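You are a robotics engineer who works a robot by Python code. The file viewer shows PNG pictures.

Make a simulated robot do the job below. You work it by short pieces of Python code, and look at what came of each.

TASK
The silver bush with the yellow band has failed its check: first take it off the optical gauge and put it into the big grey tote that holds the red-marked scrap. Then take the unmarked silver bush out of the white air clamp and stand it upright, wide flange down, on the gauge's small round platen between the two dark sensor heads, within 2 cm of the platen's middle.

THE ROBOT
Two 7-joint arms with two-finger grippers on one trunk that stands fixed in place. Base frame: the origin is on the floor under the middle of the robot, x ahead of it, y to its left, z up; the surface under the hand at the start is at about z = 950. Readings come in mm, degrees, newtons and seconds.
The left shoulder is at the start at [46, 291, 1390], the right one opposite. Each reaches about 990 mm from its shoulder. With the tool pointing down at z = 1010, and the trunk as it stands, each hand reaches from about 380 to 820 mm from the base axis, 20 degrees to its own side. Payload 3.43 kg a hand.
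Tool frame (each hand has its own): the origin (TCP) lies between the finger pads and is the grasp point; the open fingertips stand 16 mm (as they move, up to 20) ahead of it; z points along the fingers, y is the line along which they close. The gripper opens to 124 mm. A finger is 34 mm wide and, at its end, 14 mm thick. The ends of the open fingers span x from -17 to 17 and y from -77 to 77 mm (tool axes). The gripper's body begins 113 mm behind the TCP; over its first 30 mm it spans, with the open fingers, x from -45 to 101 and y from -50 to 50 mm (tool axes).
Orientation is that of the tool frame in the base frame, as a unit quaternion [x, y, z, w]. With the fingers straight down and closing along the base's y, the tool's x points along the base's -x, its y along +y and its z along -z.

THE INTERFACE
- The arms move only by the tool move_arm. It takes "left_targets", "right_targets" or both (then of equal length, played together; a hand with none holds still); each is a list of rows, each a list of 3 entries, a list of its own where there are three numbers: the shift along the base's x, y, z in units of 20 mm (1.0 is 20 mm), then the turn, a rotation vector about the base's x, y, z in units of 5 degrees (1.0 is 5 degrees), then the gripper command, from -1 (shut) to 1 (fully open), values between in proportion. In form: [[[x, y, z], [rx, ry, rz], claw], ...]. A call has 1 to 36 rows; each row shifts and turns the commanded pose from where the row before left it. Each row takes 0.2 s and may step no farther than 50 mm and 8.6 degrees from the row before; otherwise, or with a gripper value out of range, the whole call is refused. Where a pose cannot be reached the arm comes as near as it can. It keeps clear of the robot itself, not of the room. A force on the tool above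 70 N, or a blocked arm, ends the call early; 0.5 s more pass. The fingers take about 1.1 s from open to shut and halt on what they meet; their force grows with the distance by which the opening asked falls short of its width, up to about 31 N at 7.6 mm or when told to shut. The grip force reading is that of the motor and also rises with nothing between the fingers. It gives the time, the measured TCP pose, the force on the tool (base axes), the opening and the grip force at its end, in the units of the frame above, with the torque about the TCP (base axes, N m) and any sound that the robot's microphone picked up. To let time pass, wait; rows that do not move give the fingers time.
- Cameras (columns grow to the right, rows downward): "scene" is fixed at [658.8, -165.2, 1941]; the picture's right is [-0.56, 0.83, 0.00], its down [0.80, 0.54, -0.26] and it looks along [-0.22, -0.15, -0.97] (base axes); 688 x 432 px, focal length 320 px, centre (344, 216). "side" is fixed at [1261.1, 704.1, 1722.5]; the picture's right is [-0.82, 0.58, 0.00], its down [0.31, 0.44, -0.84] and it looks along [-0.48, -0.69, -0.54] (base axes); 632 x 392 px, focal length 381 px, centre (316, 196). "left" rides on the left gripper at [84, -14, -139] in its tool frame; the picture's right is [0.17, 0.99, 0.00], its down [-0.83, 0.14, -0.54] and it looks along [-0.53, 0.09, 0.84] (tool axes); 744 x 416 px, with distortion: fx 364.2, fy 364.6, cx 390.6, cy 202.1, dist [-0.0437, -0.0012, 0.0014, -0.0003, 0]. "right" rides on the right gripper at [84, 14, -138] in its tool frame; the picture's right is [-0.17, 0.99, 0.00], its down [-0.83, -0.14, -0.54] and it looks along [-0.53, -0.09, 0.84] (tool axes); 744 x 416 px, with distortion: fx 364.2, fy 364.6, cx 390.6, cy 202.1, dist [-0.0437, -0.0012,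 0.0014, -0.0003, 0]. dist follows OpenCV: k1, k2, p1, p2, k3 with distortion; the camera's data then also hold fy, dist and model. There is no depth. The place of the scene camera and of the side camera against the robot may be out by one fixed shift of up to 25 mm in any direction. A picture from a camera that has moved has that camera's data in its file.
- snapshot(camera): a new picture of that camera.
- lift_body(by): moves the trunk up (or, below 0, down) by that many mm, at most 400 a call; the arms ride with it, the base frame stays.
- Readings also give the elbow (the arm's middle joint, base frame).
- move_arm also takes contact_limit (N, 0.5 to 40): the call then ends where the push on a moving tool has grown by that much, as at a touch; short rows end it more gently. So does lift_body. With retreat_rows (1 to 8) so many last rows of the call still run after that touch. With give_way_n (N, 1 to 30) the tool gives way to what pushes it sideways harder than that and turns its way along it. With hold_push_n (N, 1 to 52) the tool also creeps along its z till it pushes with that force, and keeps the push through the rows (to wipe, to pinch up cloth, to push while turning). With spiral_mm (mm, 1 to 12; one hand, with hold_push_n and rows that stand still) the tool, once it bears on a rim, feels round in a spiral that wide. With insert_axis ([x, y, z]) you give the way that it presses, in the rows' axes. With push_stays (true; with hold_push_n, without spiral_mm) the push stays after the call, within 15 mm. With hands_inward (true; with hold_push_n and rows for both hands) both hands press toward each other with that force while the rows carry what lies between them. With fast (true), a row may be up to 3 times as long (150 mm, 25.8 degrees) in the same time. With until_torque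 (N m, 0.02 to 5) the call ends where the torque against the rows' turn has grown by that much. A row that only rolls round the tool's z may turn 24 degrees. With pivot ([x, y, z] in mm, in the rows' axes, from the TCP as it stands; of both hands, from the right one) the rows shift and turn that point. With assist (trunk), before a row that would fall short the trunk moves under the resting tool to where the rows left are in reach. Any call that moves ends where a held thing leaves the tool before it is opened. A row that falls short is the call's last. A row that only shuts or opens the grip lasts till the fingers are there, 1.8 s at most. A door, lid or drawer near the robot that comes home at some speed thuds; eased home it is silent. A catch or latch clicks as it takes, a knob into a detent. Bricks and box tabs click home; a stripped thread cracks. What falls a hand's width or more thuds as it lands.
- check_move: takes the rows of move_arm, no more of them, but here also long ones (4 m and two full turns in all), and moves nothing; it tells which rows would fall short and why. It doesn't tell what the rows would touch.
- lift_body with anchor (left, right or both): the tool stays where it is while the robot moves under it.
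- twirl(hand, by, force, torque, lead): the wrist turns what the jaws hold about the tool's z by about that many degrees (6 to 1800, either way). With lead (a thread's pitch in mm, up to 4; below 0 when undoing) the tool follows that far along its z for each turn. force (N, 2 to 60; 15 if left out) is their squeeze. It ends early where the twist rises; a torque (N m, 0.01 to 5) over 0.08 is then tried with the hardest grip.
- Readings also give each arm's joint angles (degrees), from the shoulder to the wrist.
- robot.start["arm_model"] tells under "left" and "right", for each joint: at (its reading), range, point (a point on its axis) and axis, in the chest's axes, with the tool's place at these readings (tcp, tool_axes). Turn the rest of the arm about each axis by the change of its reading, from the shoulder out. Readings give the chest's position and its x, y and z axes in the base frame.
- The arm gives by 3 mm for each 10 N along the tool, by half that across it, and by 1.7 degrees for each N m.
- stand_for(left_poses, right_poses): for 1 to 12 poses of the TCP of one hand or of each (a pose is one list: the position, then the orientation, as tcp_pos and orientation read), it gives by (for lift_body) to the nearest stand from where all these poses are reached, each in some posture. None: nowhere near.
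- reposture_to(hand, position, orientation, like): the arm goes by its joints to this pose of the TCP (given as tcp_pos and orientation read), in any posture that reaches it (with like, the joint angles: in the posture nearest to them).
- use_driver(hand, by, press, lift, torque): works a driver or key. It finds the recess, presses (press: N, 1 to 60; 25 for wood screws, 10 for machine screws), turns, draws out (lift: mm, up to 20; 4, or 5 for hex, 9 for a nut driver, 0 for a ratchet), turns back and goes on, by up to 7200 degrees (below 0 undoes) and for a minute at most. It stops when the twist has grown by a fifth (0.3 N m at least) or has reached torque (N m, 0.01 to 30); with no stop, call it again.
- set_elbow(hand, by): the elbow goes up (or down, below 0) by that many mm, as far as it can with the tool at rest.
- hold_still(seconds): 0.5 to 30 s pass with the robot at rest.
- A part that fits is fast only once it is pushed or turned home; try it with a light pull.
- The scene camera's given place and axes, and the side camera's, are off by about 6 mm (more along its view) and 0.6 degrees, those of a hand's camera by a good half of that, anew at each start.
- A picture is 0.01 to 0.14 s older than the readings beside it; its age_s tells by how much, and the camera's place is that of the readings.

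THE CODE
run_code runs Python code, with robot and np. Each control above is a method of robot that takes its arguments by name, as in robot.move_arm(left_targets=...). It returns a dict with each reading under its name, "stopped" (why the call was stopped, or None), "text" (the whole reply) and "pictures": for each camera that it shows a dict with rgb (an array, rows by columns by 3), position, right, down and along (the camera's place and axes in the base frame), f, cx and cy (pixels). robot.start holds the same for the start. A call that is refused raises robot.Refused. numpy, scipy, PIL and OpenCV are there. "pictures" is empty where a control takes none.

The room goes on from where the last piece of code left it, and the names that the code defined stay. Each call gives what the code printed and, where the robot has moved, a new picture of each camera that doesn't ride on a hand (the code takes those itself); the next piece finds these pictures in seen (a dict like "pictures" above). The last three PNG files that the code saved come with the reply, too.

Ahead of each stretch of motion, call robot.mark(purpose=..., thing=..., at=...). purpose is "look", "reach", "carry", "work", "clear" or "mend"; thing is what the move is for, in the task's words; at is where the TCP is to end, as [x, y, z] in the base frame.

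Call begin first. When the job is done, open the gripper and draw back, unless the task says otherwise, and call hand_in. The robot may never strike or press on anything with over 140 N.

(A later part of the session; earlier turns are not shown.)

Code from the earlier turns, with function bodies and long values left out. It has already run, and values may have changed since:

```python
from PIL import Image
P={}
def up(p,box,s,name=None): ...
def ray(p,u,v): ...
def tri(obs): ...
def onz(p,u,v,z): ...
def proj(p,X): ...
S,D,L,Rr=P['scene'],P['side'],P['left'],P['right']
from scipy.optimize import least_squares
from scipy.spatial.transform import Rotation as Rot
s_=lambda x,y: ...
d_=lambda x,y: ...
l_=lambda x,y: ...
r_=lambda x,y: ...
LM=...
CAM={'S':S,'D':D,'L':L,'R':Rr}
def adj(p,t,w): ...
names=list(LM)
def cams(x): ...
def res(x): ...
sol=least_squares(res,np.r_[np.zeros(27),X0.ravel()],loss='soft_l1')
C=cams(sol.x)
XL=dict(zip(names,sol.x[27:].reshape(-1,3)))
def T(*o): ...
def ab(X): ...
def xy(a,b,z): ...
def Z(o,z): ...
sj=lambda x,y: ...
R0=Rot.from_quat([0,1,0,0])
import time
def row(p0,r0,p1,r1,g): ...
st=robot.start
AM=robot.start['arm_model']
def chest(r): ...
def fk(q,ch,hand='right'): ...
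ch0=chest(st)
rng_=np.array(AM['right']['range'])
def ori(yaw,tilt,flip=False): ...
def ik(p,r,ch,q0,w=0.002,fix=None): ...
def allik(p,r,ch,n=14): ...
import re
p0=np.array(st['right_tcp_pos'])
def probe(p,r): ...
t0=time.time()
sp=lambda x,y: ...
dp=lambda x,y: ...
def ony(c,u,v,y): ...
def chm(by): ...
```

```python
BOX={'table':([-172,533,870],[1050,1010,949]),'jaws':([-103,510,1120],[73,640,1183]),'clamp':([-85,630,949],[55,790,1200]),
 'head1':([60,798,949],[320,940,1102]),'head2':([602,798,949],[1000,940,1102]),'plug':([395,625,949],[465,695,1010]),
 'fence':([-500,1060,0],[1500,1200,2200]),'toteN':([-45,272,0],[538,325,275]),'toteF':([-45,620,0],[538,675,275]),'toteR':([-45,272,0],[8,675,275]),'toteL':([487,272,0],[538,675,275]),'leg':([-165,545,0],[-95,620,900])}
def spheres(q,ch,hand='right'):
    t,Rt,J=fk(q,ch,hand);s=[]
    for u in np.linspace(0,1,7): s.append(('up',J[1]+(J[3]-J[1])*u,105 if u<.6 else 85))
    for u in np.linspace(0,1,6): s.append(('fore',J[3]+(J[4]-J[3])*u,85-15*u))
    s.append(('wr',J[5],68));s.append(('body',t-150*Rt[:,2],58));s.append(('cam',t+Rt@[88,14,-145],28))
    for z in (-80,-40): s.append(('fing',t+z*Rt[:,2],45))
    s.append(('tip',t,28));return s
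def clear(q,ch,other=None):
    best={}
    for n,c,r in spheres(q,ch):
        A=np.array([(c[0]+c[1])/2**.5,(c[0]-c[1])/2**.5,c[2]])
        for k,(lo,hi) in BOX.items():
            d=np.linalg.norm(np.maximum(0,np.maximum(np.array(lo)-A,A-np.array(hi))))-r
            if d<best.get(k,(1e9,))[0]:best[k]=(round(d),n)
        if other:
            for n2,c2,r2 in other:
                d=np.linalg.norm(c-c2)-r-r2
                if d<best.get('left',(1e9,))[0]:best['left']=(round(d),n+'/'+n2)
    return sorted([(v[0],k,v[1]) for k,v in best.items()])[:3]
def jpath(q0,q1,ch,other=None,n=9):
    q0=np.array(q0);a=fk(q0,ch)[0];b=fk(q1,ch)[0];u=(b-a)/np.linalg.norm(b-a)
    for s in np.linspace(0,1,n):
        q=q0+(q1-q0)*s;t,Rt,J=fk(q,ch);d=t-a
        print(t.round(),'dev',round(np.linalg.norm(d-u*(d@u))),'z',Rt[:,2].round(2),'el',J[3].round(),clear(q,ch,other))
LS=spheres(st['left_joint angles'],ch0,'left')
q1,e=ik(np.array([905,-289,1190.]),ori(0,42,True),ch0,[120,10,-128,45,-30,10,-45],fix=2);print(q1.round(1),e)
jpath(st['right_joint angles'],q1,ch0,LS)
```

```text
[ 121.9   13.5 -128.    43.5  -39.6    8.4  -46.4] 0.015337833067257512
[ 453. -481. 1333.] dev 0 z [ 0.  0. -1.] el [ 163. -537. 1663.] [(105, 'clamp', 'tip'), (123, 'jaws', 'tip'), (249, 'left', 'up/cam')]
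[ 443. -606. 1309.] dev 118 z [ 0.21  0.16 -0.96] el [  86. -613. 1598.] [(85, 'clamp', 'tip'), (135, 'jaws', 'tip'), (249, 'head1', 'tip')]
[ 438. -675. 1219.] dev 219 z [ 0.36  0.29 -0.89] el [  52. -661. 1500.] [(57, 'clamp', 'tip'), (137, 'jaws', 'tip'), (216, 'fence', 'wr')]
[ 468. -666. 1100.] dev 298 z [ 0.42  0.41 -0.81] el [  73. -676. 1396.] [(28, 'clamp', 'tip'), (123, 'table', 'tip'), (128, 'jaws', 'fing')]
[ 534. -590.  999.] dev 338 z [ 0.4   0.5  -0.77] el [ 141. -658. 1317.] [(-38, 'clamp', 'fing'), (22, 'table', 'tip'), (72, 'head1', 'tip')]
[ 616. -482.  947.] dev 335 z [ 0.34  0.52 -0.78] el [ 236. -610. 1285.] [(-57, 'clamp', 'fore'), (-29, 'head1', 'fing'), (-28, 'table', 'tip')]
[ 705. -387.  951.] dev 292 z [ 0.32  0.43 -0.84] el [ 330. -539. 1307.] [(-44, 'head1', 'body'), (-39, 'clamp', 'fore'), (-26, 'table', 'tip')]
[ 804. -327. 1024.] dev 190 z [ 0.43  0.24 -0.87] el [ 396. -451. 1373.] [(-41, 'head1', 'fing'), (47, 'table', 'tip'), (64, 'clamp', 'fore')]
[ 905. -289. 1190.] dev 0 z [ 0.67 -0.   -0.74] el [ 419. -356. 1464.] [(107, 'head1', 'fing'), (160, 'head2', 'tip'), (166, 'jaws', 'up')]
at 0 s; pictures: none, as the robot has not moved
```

```python
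from scipy.optimize import minimize
BL=np.array([v[0] for v in BOX.values()],float);BH=np.array([v[1] for v in BOX.values()],float)
Mab=np.array([[1,1,0],[1,-1,0],[0,0,2**.5]])/2**.5
def dists(q,ch,other):
    s=spheres(q,ch);c=np.array([x[1] for x in s]);r=np.array([x[2] for x in s]);A=c@Mab.T
    d=np.linalg.norm(np.maximum(0,np.maximum(BL[None]-A[:,None],A[:,None]-BH[None])),axis=2).min(1)-r
    if other:
        c2=np.array([x[1] for x in other]);r2=np.array([x[2] for x in other])
        d=np.minimum(d,(np.linalg.norm(c[:,None]-c2[None],axis=2)-r2[None]).min(1)-r)
    return d,c[-1],c[-5]
def segres(qa,qb,ch,other,margin,n=9):
    out=[];T_=[];W=[]
    for s in np.linspace(0,1,n):
        d,t,w=dists(qa+(qb-qa)*s,ch,other);out.append(3*np.maximum(0,margin-d));T_.append(t);W.append(w)
    T_=np.array(T_);W=np.array(W)
    out.append(np.diff(T_,axis=0).ravel());out.append(np.diff(W,axis=0).ravel());out.append(3*np.maximum(0,min(T_[0,2],T_[-1,2])-25-T_[:,2]));out.append(.15*(qb-qa))
    return np.concatenate(out)
def via(qa,qb,ch,other,seeds,margin=70):
    R_=[]
    for s0 in seeds:
        s=least_squares(lambda q:np.r_[segres(qa,q,ch,other,margin),segres(q,qb,ch,other,margin)],np.array(s0,float),bounds=(rng_[:,0]+6,rng_[:,1]-6),max_nfev=40)
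        R_.append((s.cost,s.x));print(round(s.cost),s.x.round())
    return min(R_,key=lambda r:r[0])[1]
q0=np.array(st['right_joint angles'])
qm=via(q0,q1,ch0,LS,[[120,80,-90,100,-60,30,0],[80,100,-50,110,-50,30,30],[110,30,-60,80,-60,0,-20]])
jpath(q0,qm,ch0,LS);print();jpath(qm,q1,ch0,LS)
```

```text
47647 [107.  76. -98.  86.  24.  77.   1.]
47647 [107.  76. -98.  86.  24.  77.   1.]
47647 [107.  76. -98.  86.  24.  77.   1.]
[ 453. -481. 1333.] dev 0 z [ 0.  0. -1.] el [ 163. -537. 1663.] [(105, 'clamp', 'tip'), (123, 'jaws', 'tip'), (249, 'left', 'up/cam')]
[ 455. -523. 1347.] dev 36 z [ 0.18  0.23 -0.96] el [  96. -581. 1640.] [(119, 'clamp', 'tip'), (144, 'jaws', 'tip'), (249, 'left', 'up/cam')]
[ 458. -553. 1351.] dev 60 z [ 0.35  0.43 -0.83] el [  44. -617. 1597.] [(123, 'clamp', 'tip'), (156, 'jaws', 'tip'), (249, 'left', 'up/cam')]
[ 465. -565. 1349.] dev 71 z [ 0.47  0.6  -0.64] el [  15. -645. 1540.] [(121, 'clamp', 'tip'), (160, 'jaws', 'tip'), (241, 'fence', 'wr')]
[ 479. -558. 1345.] dev 73 z [ 0.52  0.74 -0.42] el [  11. -665. 1481.] [(117, 'clamp', 'tip'), (159, 'jaws', 'tip'), (220, 'fence', 'wr')]
[ 497. -532. 1344.] dev 68 z [ 0.49  0.85 -0.21] el [  31. -675. 1428.] [(99, 'clamp', 'cam'), (150, 'jaws', 'fing'), (202, 'fence', 'wr')]
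[ 515. -489. 1349.] dev 55 z [ 0.38  0.92 -0.05] el [  69. -676. 1391.] [(70, 'clamp', 'cam'), (144, 'jaws', 'fing'), (188, 'fence', 'wr')]
[ 528. -435. 1363.] dev 32 z [0.22 0.97 0.05] el [ 119. -670. 1376.] [(95, 'clamp', 'wr'), (143, 'jaws', 'fing'), (180, 'fence', 'wr')]
[ 530. -380. 1380.] dev 0 z [0.04 1.   0.05] el [ 171. -656. 1384.] [(85, 'clamp', 'fore'), (134, 'jaws', 'fore'), (182, 'fence', 'wr')]

[ 530. -380. 1380.] dev 0 z [0.04 1.   0.05] el [ 171. -656. 1384.] [(85, 'clamp', 'fore'), (134, 'jaws', 'fore'), (182, 'fence', 'wr')]
[ 605. -347. 1349.] dev 16 z [0.15 0.99 0.  ] el [ 219. -636. 1388.] [(71, 'clamp', 'fore'), (124, 'jaws', 'fore'), (173, 'fence', 'wr')]
[ 672. -316. 1309.] dev 29 z [ 0.25  0.96 -0.11] el [ 264. -609. 1394.] [(70, 'clamp', 'fore'), (118, 'jaws', 'fore'), (166, 'head1', 'wr')]
[ 731. -289. 1265.] dev 42 z [ 0.34  0.9  -0.25] el [ 304. -577. 1402.] [(68, 'clamp', 'wr'), (122, 'jaws', 'fore'), (138, 'head1', 'fing')]
[ 780. -271. 1221.] dev 53 z [ 0.42  0.81 -0.41] el [ 339. -540. 1413.] [(85, 'clamp', 'fore'), (98, 'head1', 'fing'), (131, 'jaws', 'fore')]
[ 821. -263. 1186.] dev 58 z [ 0.49  0.66 -0.57] el [ 369. -499. 1425.] [(73, 'head1', 'fing'), (108, 'clamp', 'fore'), (136, 'jaws', 'up')]
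[ 855. -266. 1166.] dev 53 z [ 0.55  0.47 -0.69] el [ 392. -453. 1438.] [(69, 'head1', 'fing'), (132, 'clamp', 'fore'), (144, 'jaws', 'up')]
[ 883. -276. 1166.] dev 35 z [ 0.61  0.24 -0.75] el [ 409. -406. 1451.] [(81, 'head1', 'fing'), (154, 'jaws', 'up'), (156, 'clamp', 'fore')]
[ 905. -289. 1190.] dev 0 z [ 0.67 -0.   -0.74] el [ 419. -356. 1464.] [(107, 'head1', 'fing'), (160, 'head2', 'tip'), (166, 'jaws', 'up')]
at 0 s; pictures: none, as the robot has not moved
```

```python
def segres(qa,qb,ch,other,margin,n=9):
    out=[];T_=[];W=[]
    for s in np.linspace(0,1,n):
        d,t,w=dists(qa+(qb-qa)*s,ch,other);out.append(3*np.maximum(0,margin-d));T_.append(t);W.append(w)
    T_=np.array(T_);W=np.array(W)
    out.append(np.diff(T_,axis=0).ravel());out.append(np.diff(W,axis=0).ravel());out.append(2.5*np.diff(W-T_,axis=0).ravel());out.append(3*np.maximum(0,min(T_[0,2],T_[-1,2])-20-T_[:,2]));out.append(.15*(qb-qa))
    return np.concatenate(out)
q1,e=ik(np.array([905,-285,1205.]),ori(0,42,True),ch0,[120,10,-128,45,-30,10,-45],fix=2);print(q1.round(1),e)
qm=via(q0,q1,ch0,LS,[[120,80,-90,100,-60,30,0],[107,76,-98,86,24,77,1]],margin=85)
jpath(q0,qm,ch0,LS);print();jpath(qm,q1,ch0,LS)
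```

```text
[ 123.1   12.9 -128.    43.1  -40.7    9.3  -46.3] 0.015337834906688518
66776 [128.  82. -70. 119. -76.  13.  39.]
66776 [128.  82. -70. 119. -76.  13.  39.]
[ 453. -481. 1333.] dev 0 z [ 0.  0. -1.] el [ 163. -537. 1663.] [(105, 'clamp', 'tip'), (123, 'jaws', 'tip'), (249, 'left', 'up/cam')]
[ 422. -548. 1357.] dev 62 z [ 0.15  0.02 -0.99] el [  84. -576. 1648.] [(129, 'clamp', 'tip'), (152, 'jaws', 'tip'), (249, 'left', 'up/cam')]
[ 396. -591. 1355.] dev 89 z [ 0.28  0.07 -0.96] el [  23. -609. 1608.] [(136, 'clamp', 'tip'), (157, 'jaws', 'tip'), (249, 'left', 'up/cam')]
[ 386. -607. 1338.] dev 88 z [ 0.38  0.13 -0.91] el [ -14. -636. 1553.] [(127, 'clamp', 'tip'), (147, 'jaws', 'tip'), (249, 'left', 'up/cam')]
[ 397. -599. 1318.] dev 71 z [ 0.47  0.21 -0.86] el [ -23. -656. 1495.] [(103, 'clamp', 'tip'), (127, 'jaws', 'tip'), (249, 'left', 'up/cam')]
[ 425. -570. 1308.] dev 54 z [ 0.53  0.28 -0.8 ] el [  -5. -670. 1446.] [(82, 'clamp', 'tip'), (112, 'jaws', 'tip'), (249, 'left', 'up/cam')]
[ 460. -527. 1316.] dev 40 z [ 0.58  0.34 -0.74] el [  31. -676. 1415.] [(88, 'clamp', 'tip'), (117, 'jaws', 'tip'), (231, 'head1', 'tip')]
[ 494. -476. 1341.] dev 25 z [ 0.62  0.37 -0.7 ] el [  75. -675. 1409.] [(113, 'clamp', 'tip'), (137, 'jaws', 'tip'), (241, 'head1', 'tip')]
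[ 518. -427. 1381.] dev 0 z [ 0.66  0.37 -0.66] el [ 117. -668. 1429.] [(153, 'clamp', 'tip'), (172, 'jaws', 'tip'), (249, 'left', 'up/cam')]

[ 518. -427. 1381.] dev 0 z [ 0.66  0.37 -0.66] el [ 117. -668. 1429.] [(153, 'clamp', 'tip'), (172, 'jaws', 'tip'), (249, 'left', 'up/cam')]
[ 576. -397. 1361.] dev 11 z [ 0.59  0.42 -0.69] el [ 173. -652. 1444.] [(148, 'clamp', 'fing'), (164, 'jaws', 'tip'), (249, 'left', 'up/cam')]
[ 632. -369. 1330.] dev 16 z [ 0.55  0.43 -0.72] el [ 225. -626. 1456.] [(145, 'clamp', 'fing'), (161, 'jaws', 'fing'), (217, 'head1', 'tip')]
[ 684. -346. 1293.] dev 21 z [ 0.51  0.41 -0.76] el [ 273. -593. 1466.] [(155, 'clamp', 'fing'), (170, 'jaws', 'fing'), (175, 'head1', 'tip')]
[ 731. -328. 1254.] dev 32 z [ 0.5   0.36 -0.79] el [ 316. -554. 1472.] [(131, 'head1', 'tip'), (164, 'clamp', 'body'), (165, 'jaws', 'up')]
[ 776. -317. 1219.] dev 42 z [ 0.5   0.28 -0.82] el [ 352. -509. 1476.] [(92, 'head1', 'tip'), (163, 'jaws', 'up'), (177, 'clamp', 'body')]
[ 819. -309. 1196.] dev 44 z [ 0.53  0.19 -0.82] el [ 381. -460. 1477.] [(74, 'head1', 'tip'), (163, 'jaws', 'up'), (186, 'fence', 'cam')]
[ 862. -301. 1190.] dev 32 z [ 0.59  0.09 -0.8 ] el [ 403. -407. 1476.] [(88, 'head1', 'fing'), (166, 'jaws', 'up'), (187, 'fence', 'cam')]
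[ 905. -285. 1205.] dev 0 z [ 0.67 -0.   -0.74] el [ 417. -352. 1472.] [(121, 'head1', 'fing'), (165, 'head2', 'tip'), (170, 'jaws', 'up')]
at 0 s; pictures: none, as the robot has not moved
```

```python
def show(r,left=False):
    global cur
    cur=r
    print('stop',r['stopped'],'| tcp',r['right_tcp_pos'],'q',r['right_joint angles'],'el',r['right_elbow'],'F',r['right_force'],'open',r['right_opening'],r['right_finger_force'],'chest',r['chest position'],round(np.degrees(np.arcsin(-r['chest axes'][0][2])),1))
    if left: print('  left',r['left_tcp_pos'],r['left_joint angles'],r['left_elbow'],r['left_force'])
    for l in r['text'].split('\n'):
        if not re.match(r'(time|left_|right_|trunk travel|chest|at )',l): print('  >>',l)
    print('  clear',clear(r['right_joint angles'],chest(r),spheres(r['left_joint angles'],chest(r),'left')))
def goq(q):
    t,Rt,_=fk(q,chest(cur))
    r=robot.reposture_to(hand='right',position=[float(v) for v in t],orientation=[float(v) for v in Rot.from_matrix(Rt).as_quat()],like=[float(v) for v in q]);show(r);return r
cur=st
robot.mark(purpose='reach',thing='silver bush with the yellow band',at=[939,-289,1032])
r=goq(qm)
if r['stopped'] is None and np.abs(np.array(r['right_joint angles'])-qm).max()<12:
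    r=goq(q1)
```

```text
stop None | tcp [518.8, -426.5, 1381.5] q [122.2, 82.3, -63.3, 119.1, -76.2, 12.4, 38.4] el [120.0, -666.9, 1425.2] F [-0.6, 0.1, 0.4] open 124.0 0.2 chest [25.1, -0.7, 1397.0] 17.5
  clear [(153, 'clamp', 'tip'), (172, 'jaws', 'tip'), (249, 'left', 'up/cam')]
stop None | tcp [903.9, -286.6, 1209.4] q [122.9, 13.9, -125.2, 43.6, -42.2, 7.6, -48.5] el [416.7, -354.6, 1471.7] F [0.0, 0.1, 0.2] open 124.0 0.0 chest [27.4, 1.0, 1395.6] 17.7
  clear [(123, 'head1', 'fing'), (168, 'head2', 'tip'), (169, 'jaws', 'up')]
at 11 s; pictures: scene, side
```

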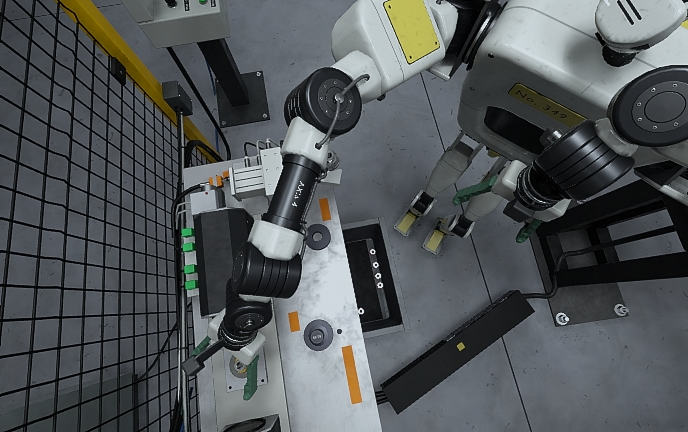

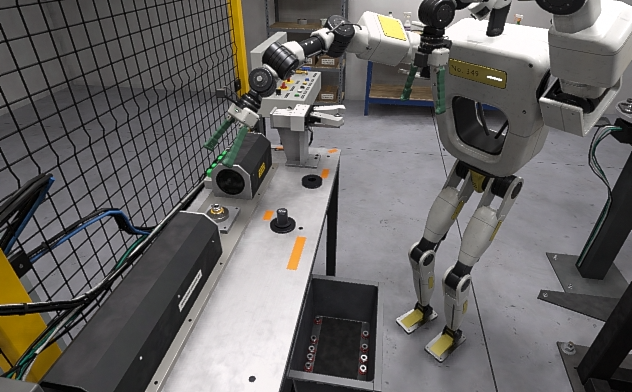

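```python
def snap(c='right'):
    return robot.snapshot(camera=c)['pictures'][c]
H1=snap(); L1=snap('left'); S1=dict(seen)
r=robot.lift_body(by=-80);show(r,True)
H2=snap();L2=snap('left')
up(H1,(0,0,744,416),2,'a.png');up(H2,(0,0,744,416),2,'b.png');up(snap('side'),(180,0,440,250),5,'c.png')
print(proj(H2,XL['ytop']),proj(H2,XL['platen']),proj(H1,XL['ytop']))
```

```text
stop None | tcp [904.6, -284.9, 1131.4] q [128.3, 22.4, -101.2, 53.4, -54.3, -9.8, -59.3] el [436.4, -404.8, 1363.2] F [0.1, -0.5, -0.2] open 124.0 0.1 chest [55.5, -0.1, 1307.5] 27.1
  left [353.8, -6.9, 1254.6] [158.7, 3.5, -81.9, 109.0, -84.1, 42.4, -159.1] [361.1, 284.5, 1560.3] [-0.6, -0.7, 0.6]
  clear [(65, 'jaws', 'up'), (68, 'head1', 'fing'), (82, 'clamp', 'up')]
[404.9981259  173.03855918] [407.19462783 180.85282219] [409.88885063 193.40969219]
at 13 s; pictures: scene, side, a.png, b.png, c.png
```

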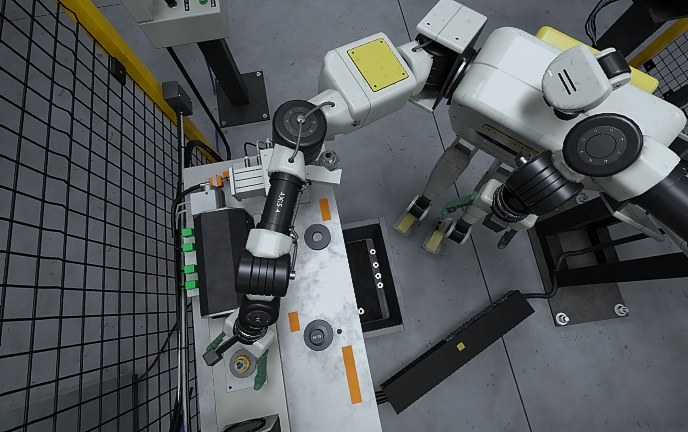

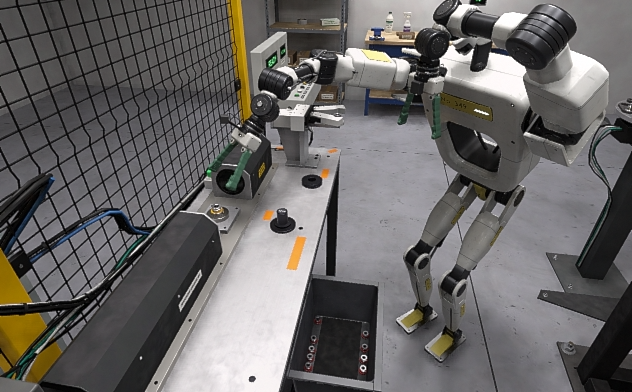

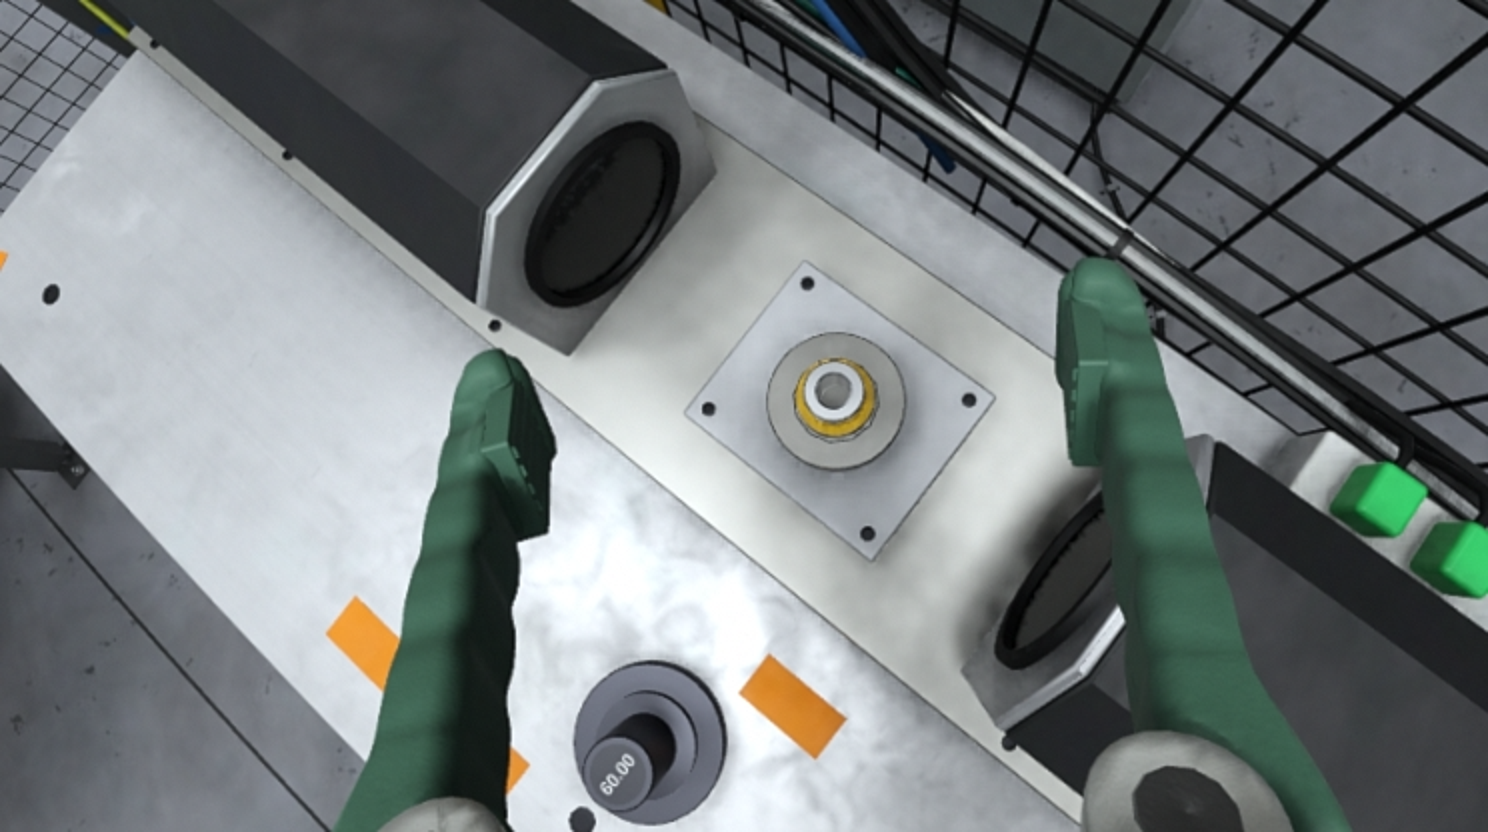

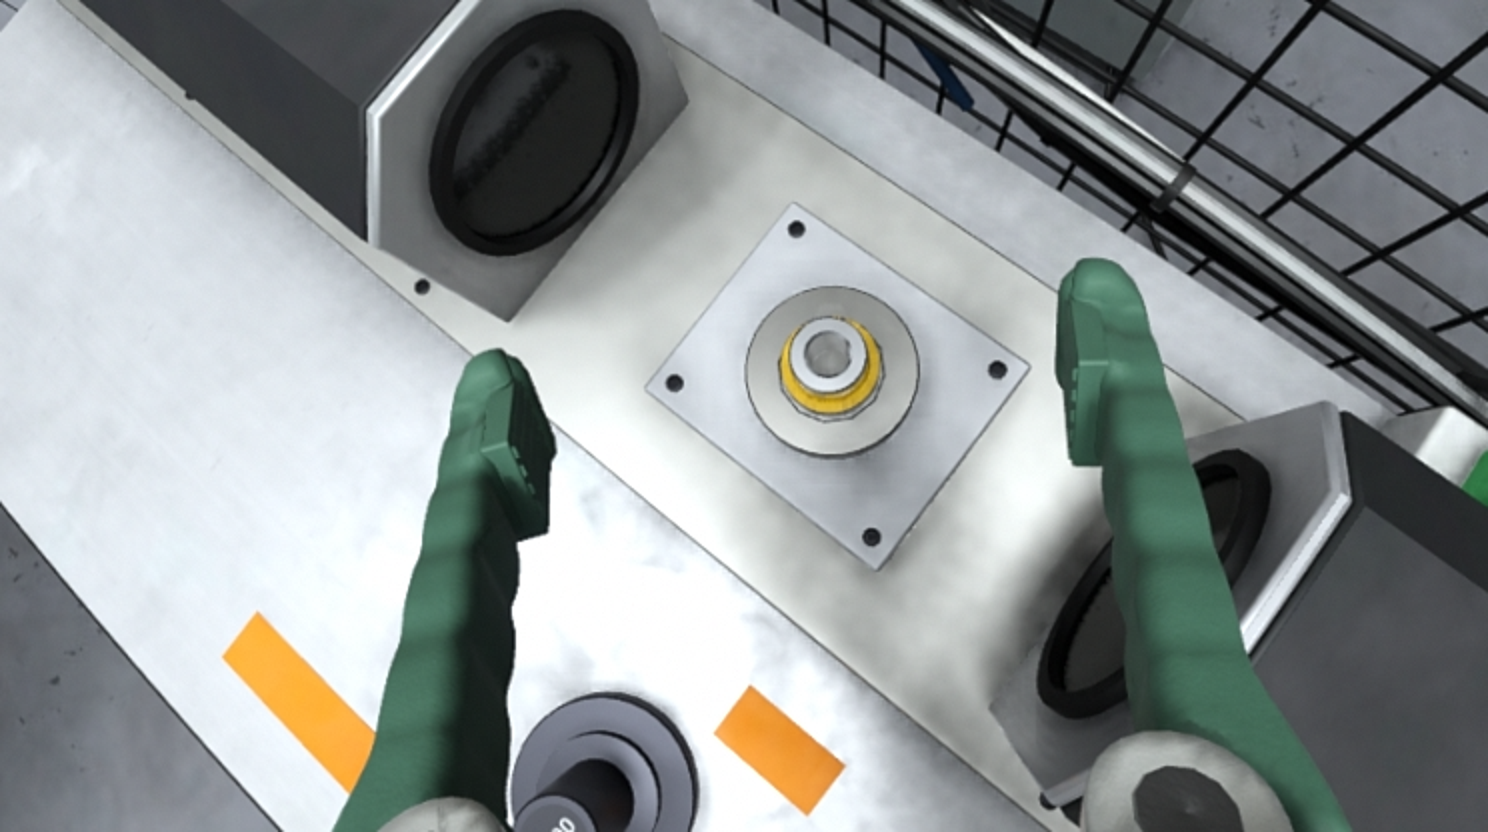

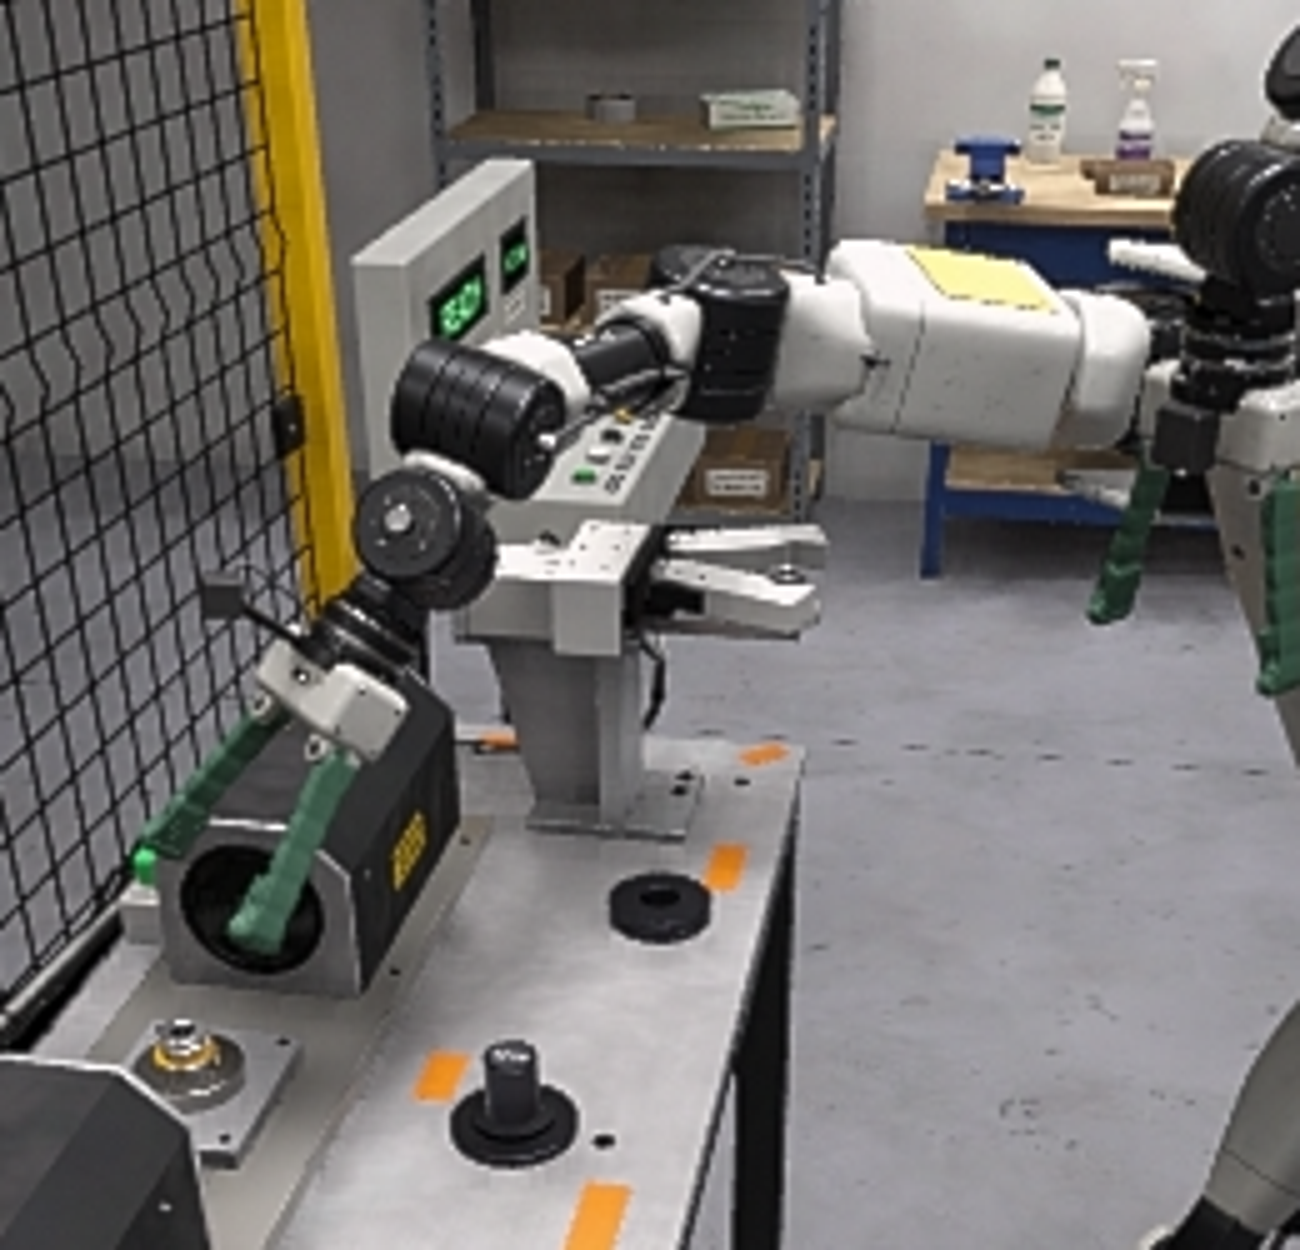

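```python
a=up(H2,(215,165,295,285),8);b=up(H2,(515,120,595,240),8);c=up(H2,(365,130,465,250),8)
im=Image.new('RGB',(2080,960));im.paste(a,(0,0));im.paste(b,(640,0));im.paste(c,(1280,0));im.save('a.png')
D2=snap('side');S2=snap('scene')
up(D2,(200,110,290,200),12,'b.png');up(L2,(0,100,400,416),4,'c.png')
R2=cur
print(cur['right_orientation'],ori(0,42,True).as_quat())
Rt=Rot.from_quat(cur['right_orientation']).as_matrix()
print(Rt.T@(H2['position']-cur['right_tcp_pos']),Rt.T@H2['right'],Rt.T@H2['down'],Rt.T@H2['along'])
Rt=Rot.from_quat(st['right_orientation']).as_matrix()
print(Rt.T@(Rr['position']-st['right_tcp_pos']),Rt.T@Rr['right'],Rt.T@Rr['down'],Rt.T@Rr['along'])
```

```text
[0.932, 0.0, 0.361, 0.001] [0.93358043 0.         0.35836795 0.        ]
[  81.11537821   15.41777113 -138.86269388] [-0.1639721   0.98647819  0.00282355] [-0.83172326 -0.13669729 -0.53812167] [-0.53048362 -0.09065646  0.84292474]
[  83.97883232   13.3        -139.33232117] [-0.16290007  0.9867     -0.0001258 ] [-0.82971934 -0.137      -0.54116052] [-0.53398273 -0.088       0.84083372]
at 13 s; pictures: b.png, c.png
```

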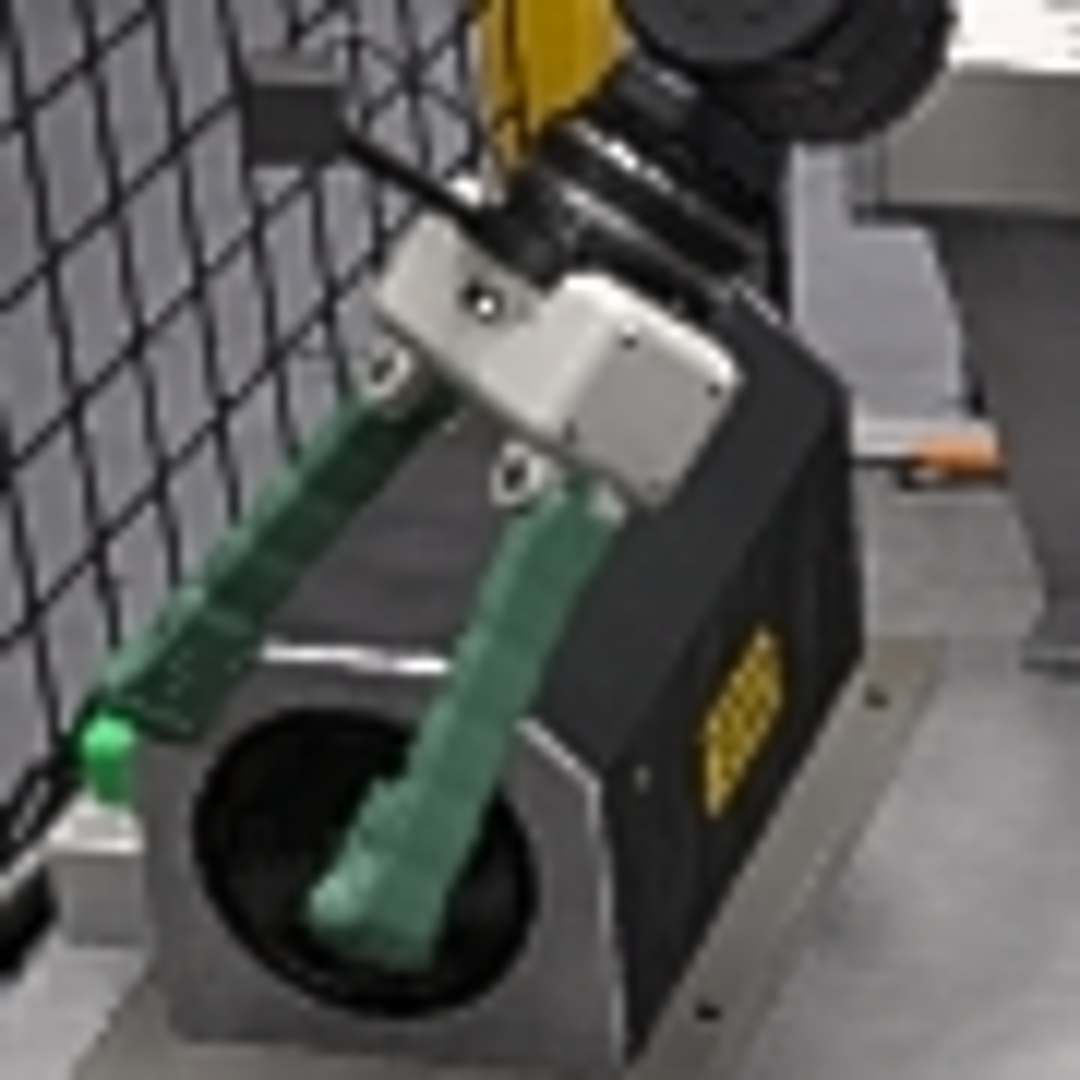

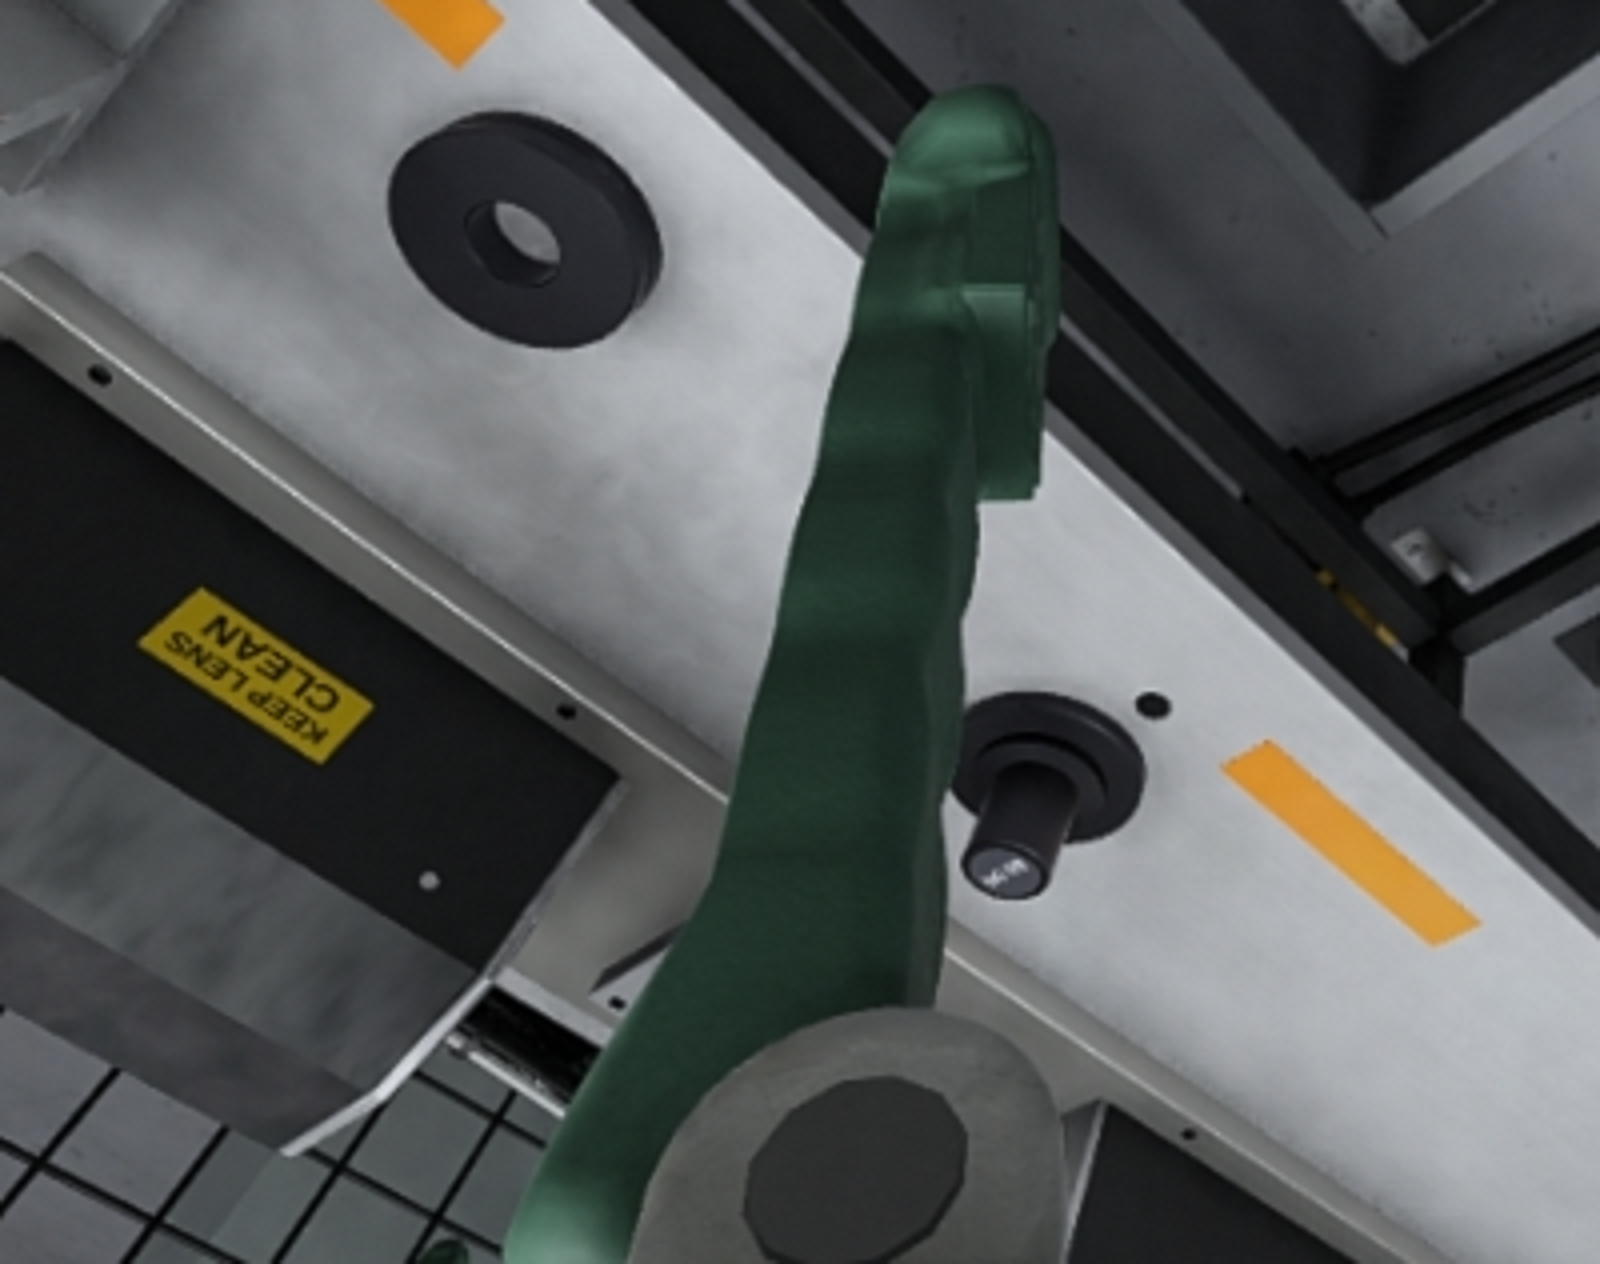

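```python
r=robot.snapshot(camera='right');print(r['text'],r.keys());print(r['pictures']['right']['position'],H2['position'])
CAM.update({'H':H1,'I':H2,'M':L2})
h_=lambda x,y:('H',x/2,y/2); i_=lambda x,y:('I',x/2,y/2); m_=lambda x,y:('M',x/4,100+y/4)
LM['p1']=LM['p1'][:3]
LM['p1']+=[h_(867.5,533.5),i_(871.5,537.5),m_(616,1003)]
LM['p2']+=[h_(708.5,409),i_(674,383)]
LM['p3']+=[h_(807.5,283.5),i_(796.5,229)]
LM['p4']=[h_(969,400),i_(997.5,369.5),('S',226.2,345.4)]
LM['ytop']+=[h_(832.5,391),i_(828,355)]
LM['platen']+=[h_(835.5,400.5),i_(832.5,371.5)]
LM['g3']+=[h_(495,325.5),i_(422,286.5),m_(1188,1134)]
LM['g2']+=[h_(1009,743),m_(566,711)]
LM['g1']+=[m_(100,375)]
LM['g4']+=[h_(287.5,154.5)]
LM['h2']+=[h_(51,294)]
LM['hole']+=[h_(582,820),m_(1153,706)]
LM['t3']+=[h_(326,634),i_(222,657),m_(1482,923)]
LM['t4']+=[h_(356,596),i_(258,611),m_(1435,946)]
LM['t1']+=[h_(530,765),m_(1219,767)]
LM['t2']+=[m_(1267,739)]
LM['u3']+=[m_(506,19)];LM['u4']+=[m_(458,70)]
LM['v1']=[h_(770,654),i_(751,685),s_(512,853)]
LM['v2']=[h_(847,718),i_(845,765),s_(512,853)]
LM['v1']=[h_(770,654),i_(751,685),s_(525,929),d_(371,599)]
LM['v2']=[h_(847,718),i_(845,765),s_(512,853),d_(388,561)]
LM['v3']=[h_(817,759),i_(809,816),s_(547,846),d_(416,563)]
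LM['v4']=[h_(739,692),i_(714,734),s_(560,921),d_(400,602)]
def adjc(p,t,w):
    B=np.array([p['right'],p['down'],p['along']]).T
    return adj(p,B@t,B@w)
GR={'S':0,'D':1,'L':2,'M':2,'R':3,'H':3,'I':3}
# fingers in the right camera (tool frame): pivot pins and pad corners are mirror pairs
toolcam=dict(Rr);Rt=Rot.from_quat(st['right_orientation']).as_matrix()
toolcam['position']=np.array([84,14,-138.])
for k in('right','down','along'):toolcam[k]=Rt.T@Rr[k]
PAIRS=[((242.5,224.5),(539,181.3)),((274.5,266.5),(535.5,232))]
def BA():
    global C,XL,names,sol,TC
    names=list(LM);keys=list(CAM);nk=len(keys)
    X0=np.array([tri([(CAM[c],u,v) for c,u,v in LM[n]])[0] for n in names])
    def cams(x):
        o={}
        for j,c in enumerate(keys):
            i=GR[c];o[c]=adj(adjc(CAM[c],x[3+6*i:6+6*i],x[6+6*i:9+6*i]),x[:3] if i<2 else x[27+6*j:30+6*j],np.zeros(3) if i<2 else x[30+6*j:33+6*j])
        return o
    n0=27+6*nk
    def res(x):
        Cc=cams(x);F=x[n0:n0+3*len(PAIRS)].reshape(-1,3);X=x[n0+3*len(PAIRS):].reshape(-1,3);r=[x[:3]/12]
        for i in range(4):
            k=1 if i<2 else .55
            r+=[x[3+6*i:6+6*i]/(4*k),x[6+6*i:9+6*i]/(.4*k)]
        r.append((x[27:n0].reshape(-1,6)/[.8,.8,.8,.12,.12,.12]).ravel())
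        tc=adjc(toolcam,x[21:24],x[24:27])
        for f,(a,b) in zip(F,PAIRS): r+=[(proj(tc,f*[1,-1,1])-a)/.8,(proj(tc,f)-b)/.8]
        for n,Xi in zip(names,X):
            for c,u,v in LM[n]: r.append((proj(Cc[c],Xi)-[u,v])/.4)
        return np.concatenate(r)
    sol=least_squares(res,np.r_[np.zeros(n0),np.tile([0,55,-25],len(PAIRS)),X0.ravel()],loss='soft_l1',max_nfev=30)
    x=sol.x;print(x[:3].round(1),x[3:n0].reshape(-1,6).round(2),x[n0:n0+3*len(PAIRS)].round(1))
    C=cams(x);XL=dict(zip(names,x[n0+3*len(PAIRS):].reshape(-1,3)));TC=adjc(toolcam,x[21:24],x[24:27])
    for n in names:
        e=[round(float(np.linalg.norm(proj(C[c],XL[n])-[u,v])),1) for c,u,v in LM[n]]
        if max(e)>.9 or n in('ytop','platen','ntop','hole','jawA','p1','p2','p3','p4','c4','b3') or n[0]=='j':print(n,XL[n].round(1),ab(XL[n]),e)
BA()
a=up(H2,(215,165,295,285),7);b=up(H2,(515,120,595,240),7);c=up(H2,(365,130,465,250),7)
im=Image.new('RGB',(1820,840));im.paste(a,(0,0));im.paste(b,(560,0));im.paste(c,(1120,0));im.save('a.png')
```

```text
taken dict_keys(['stopped', 'text', 'taken', 'pictures'])
[ 871.  -300.  1288.7] [ 871.  -300.  1288.7]
[-2.3  4.3 -3.8] [[ 1.98 -1.95  1.36 -0.06 -0.08 -0.33]
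 [ 0.69  3.64 -1.36  0.1   0.11  0.08]
 [-6.78  1.78 -0.77 -0.23 -0.25  0.08]
 [-1.   -0.33 -5.89  0.07  0.02 -0.05]
 [ 0.   -0.    0.    0.   -0.   -0.  ]
 [-0.   -0.   -0.   -0.   -0.   -0.  ]
 [-0.16 -0.3   0.08 -0.02  0.01  0.01]
 [ 5.12 -2.61  0.29 -0.31 -0.04  0.07]
 [ 0.31 -0.51  0.4  -0.01 -0.04  0.01]
 [ 1.96 -0.43  2.1  -0.06  0.    0.02]
 [ 0.4  -0.24  0.22  0.   -0.07 -0.06]] [ 11.2  59.4 -22.7  -8.9  55.9 -27.5]
hole [ 728.3 -124.9  954.5] [426.6 603.3 954.5] [0.4, 0.6, 0.4, 0.1, 0.3, 0.2]
t1 [760.  -96.2 954.6] [469.4 605.4 954.6] [0.3, 0.2, 0.3, 1.0, 0.2, 0.1]
u1 [ 435.1 -418.   936.3] [ 12.1 603.2 936.3] [2.8, 0.5]
u2 [ 413.3 -388.5  950.7] [ 17.5 566.9 950.7] [0.5, 0.1, 1.8]
u3 [ 465.7 -335.7  950.3] [ 91.9 566.7 950.3] [0.4, 0.2, 2.1, 0.3]
u4 [ 489.7 -362.1  940.1] [ 90.2 602.3 940.1] [2.8, 0.3, 0.6]
g1 [ 615.3 -504.8  969.6] [ 78.2 792.  969.6] [0.2, 0.2, 1.2, 0.1]
p1 [ 867.5 -303.2 1001.9] [ 399.   827.8 1001.9] [0.7, 2.8, 4.4, 0.2, 0.1, 27.8]
p2 [ 943.4 -227.2  990.3] [506.4 827.8 990.3] [0.4, 0.2, 0.3, 0.2, 0.2]
p3 [1004.5 -289.2  992.5] [505.8 914.8 992.5] [0.4, 0.0, 0.2, 0.0]
ytop [ 936.1 -295.9 1032.3] [ 452.7  871.2 1032.3] [0.2, 0.6, 0.3, 0.4, 0.2]
platen [ 935.8 -296.4 1005.3] [ 452.2  871.3 1005.3] [0.8, 0.5, 0.2, 0.3, 0.5]
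c4 [ 480.2 -475.7 1202.8] [   3.2  675.9 1202.8] [0.2, 0.1, 0.1]
b3 [417.  -79.7  59.7] [238.5 351.2  59.7] [0.8, 0.1, 0.2]
b5 [646.3 -52.7 -15.1] [419.8 494.3 -15.1] [1.3, 2.6]
ntop [ 373.  -398.7 1181.7] [ -18.2  545.7 1181.7] [0.2, 0.4]
jawA [ 424.2 -327.9 1190.4] [  68.1  531.8 1190.4] [0.2, 0.9, 0.0]
p4 [ 918.2 -352.3 1052.4] [ 400.1  898.3 1052.4] [3.3, 0.5, 2.3]
at 13 s; pictures: a.png
```

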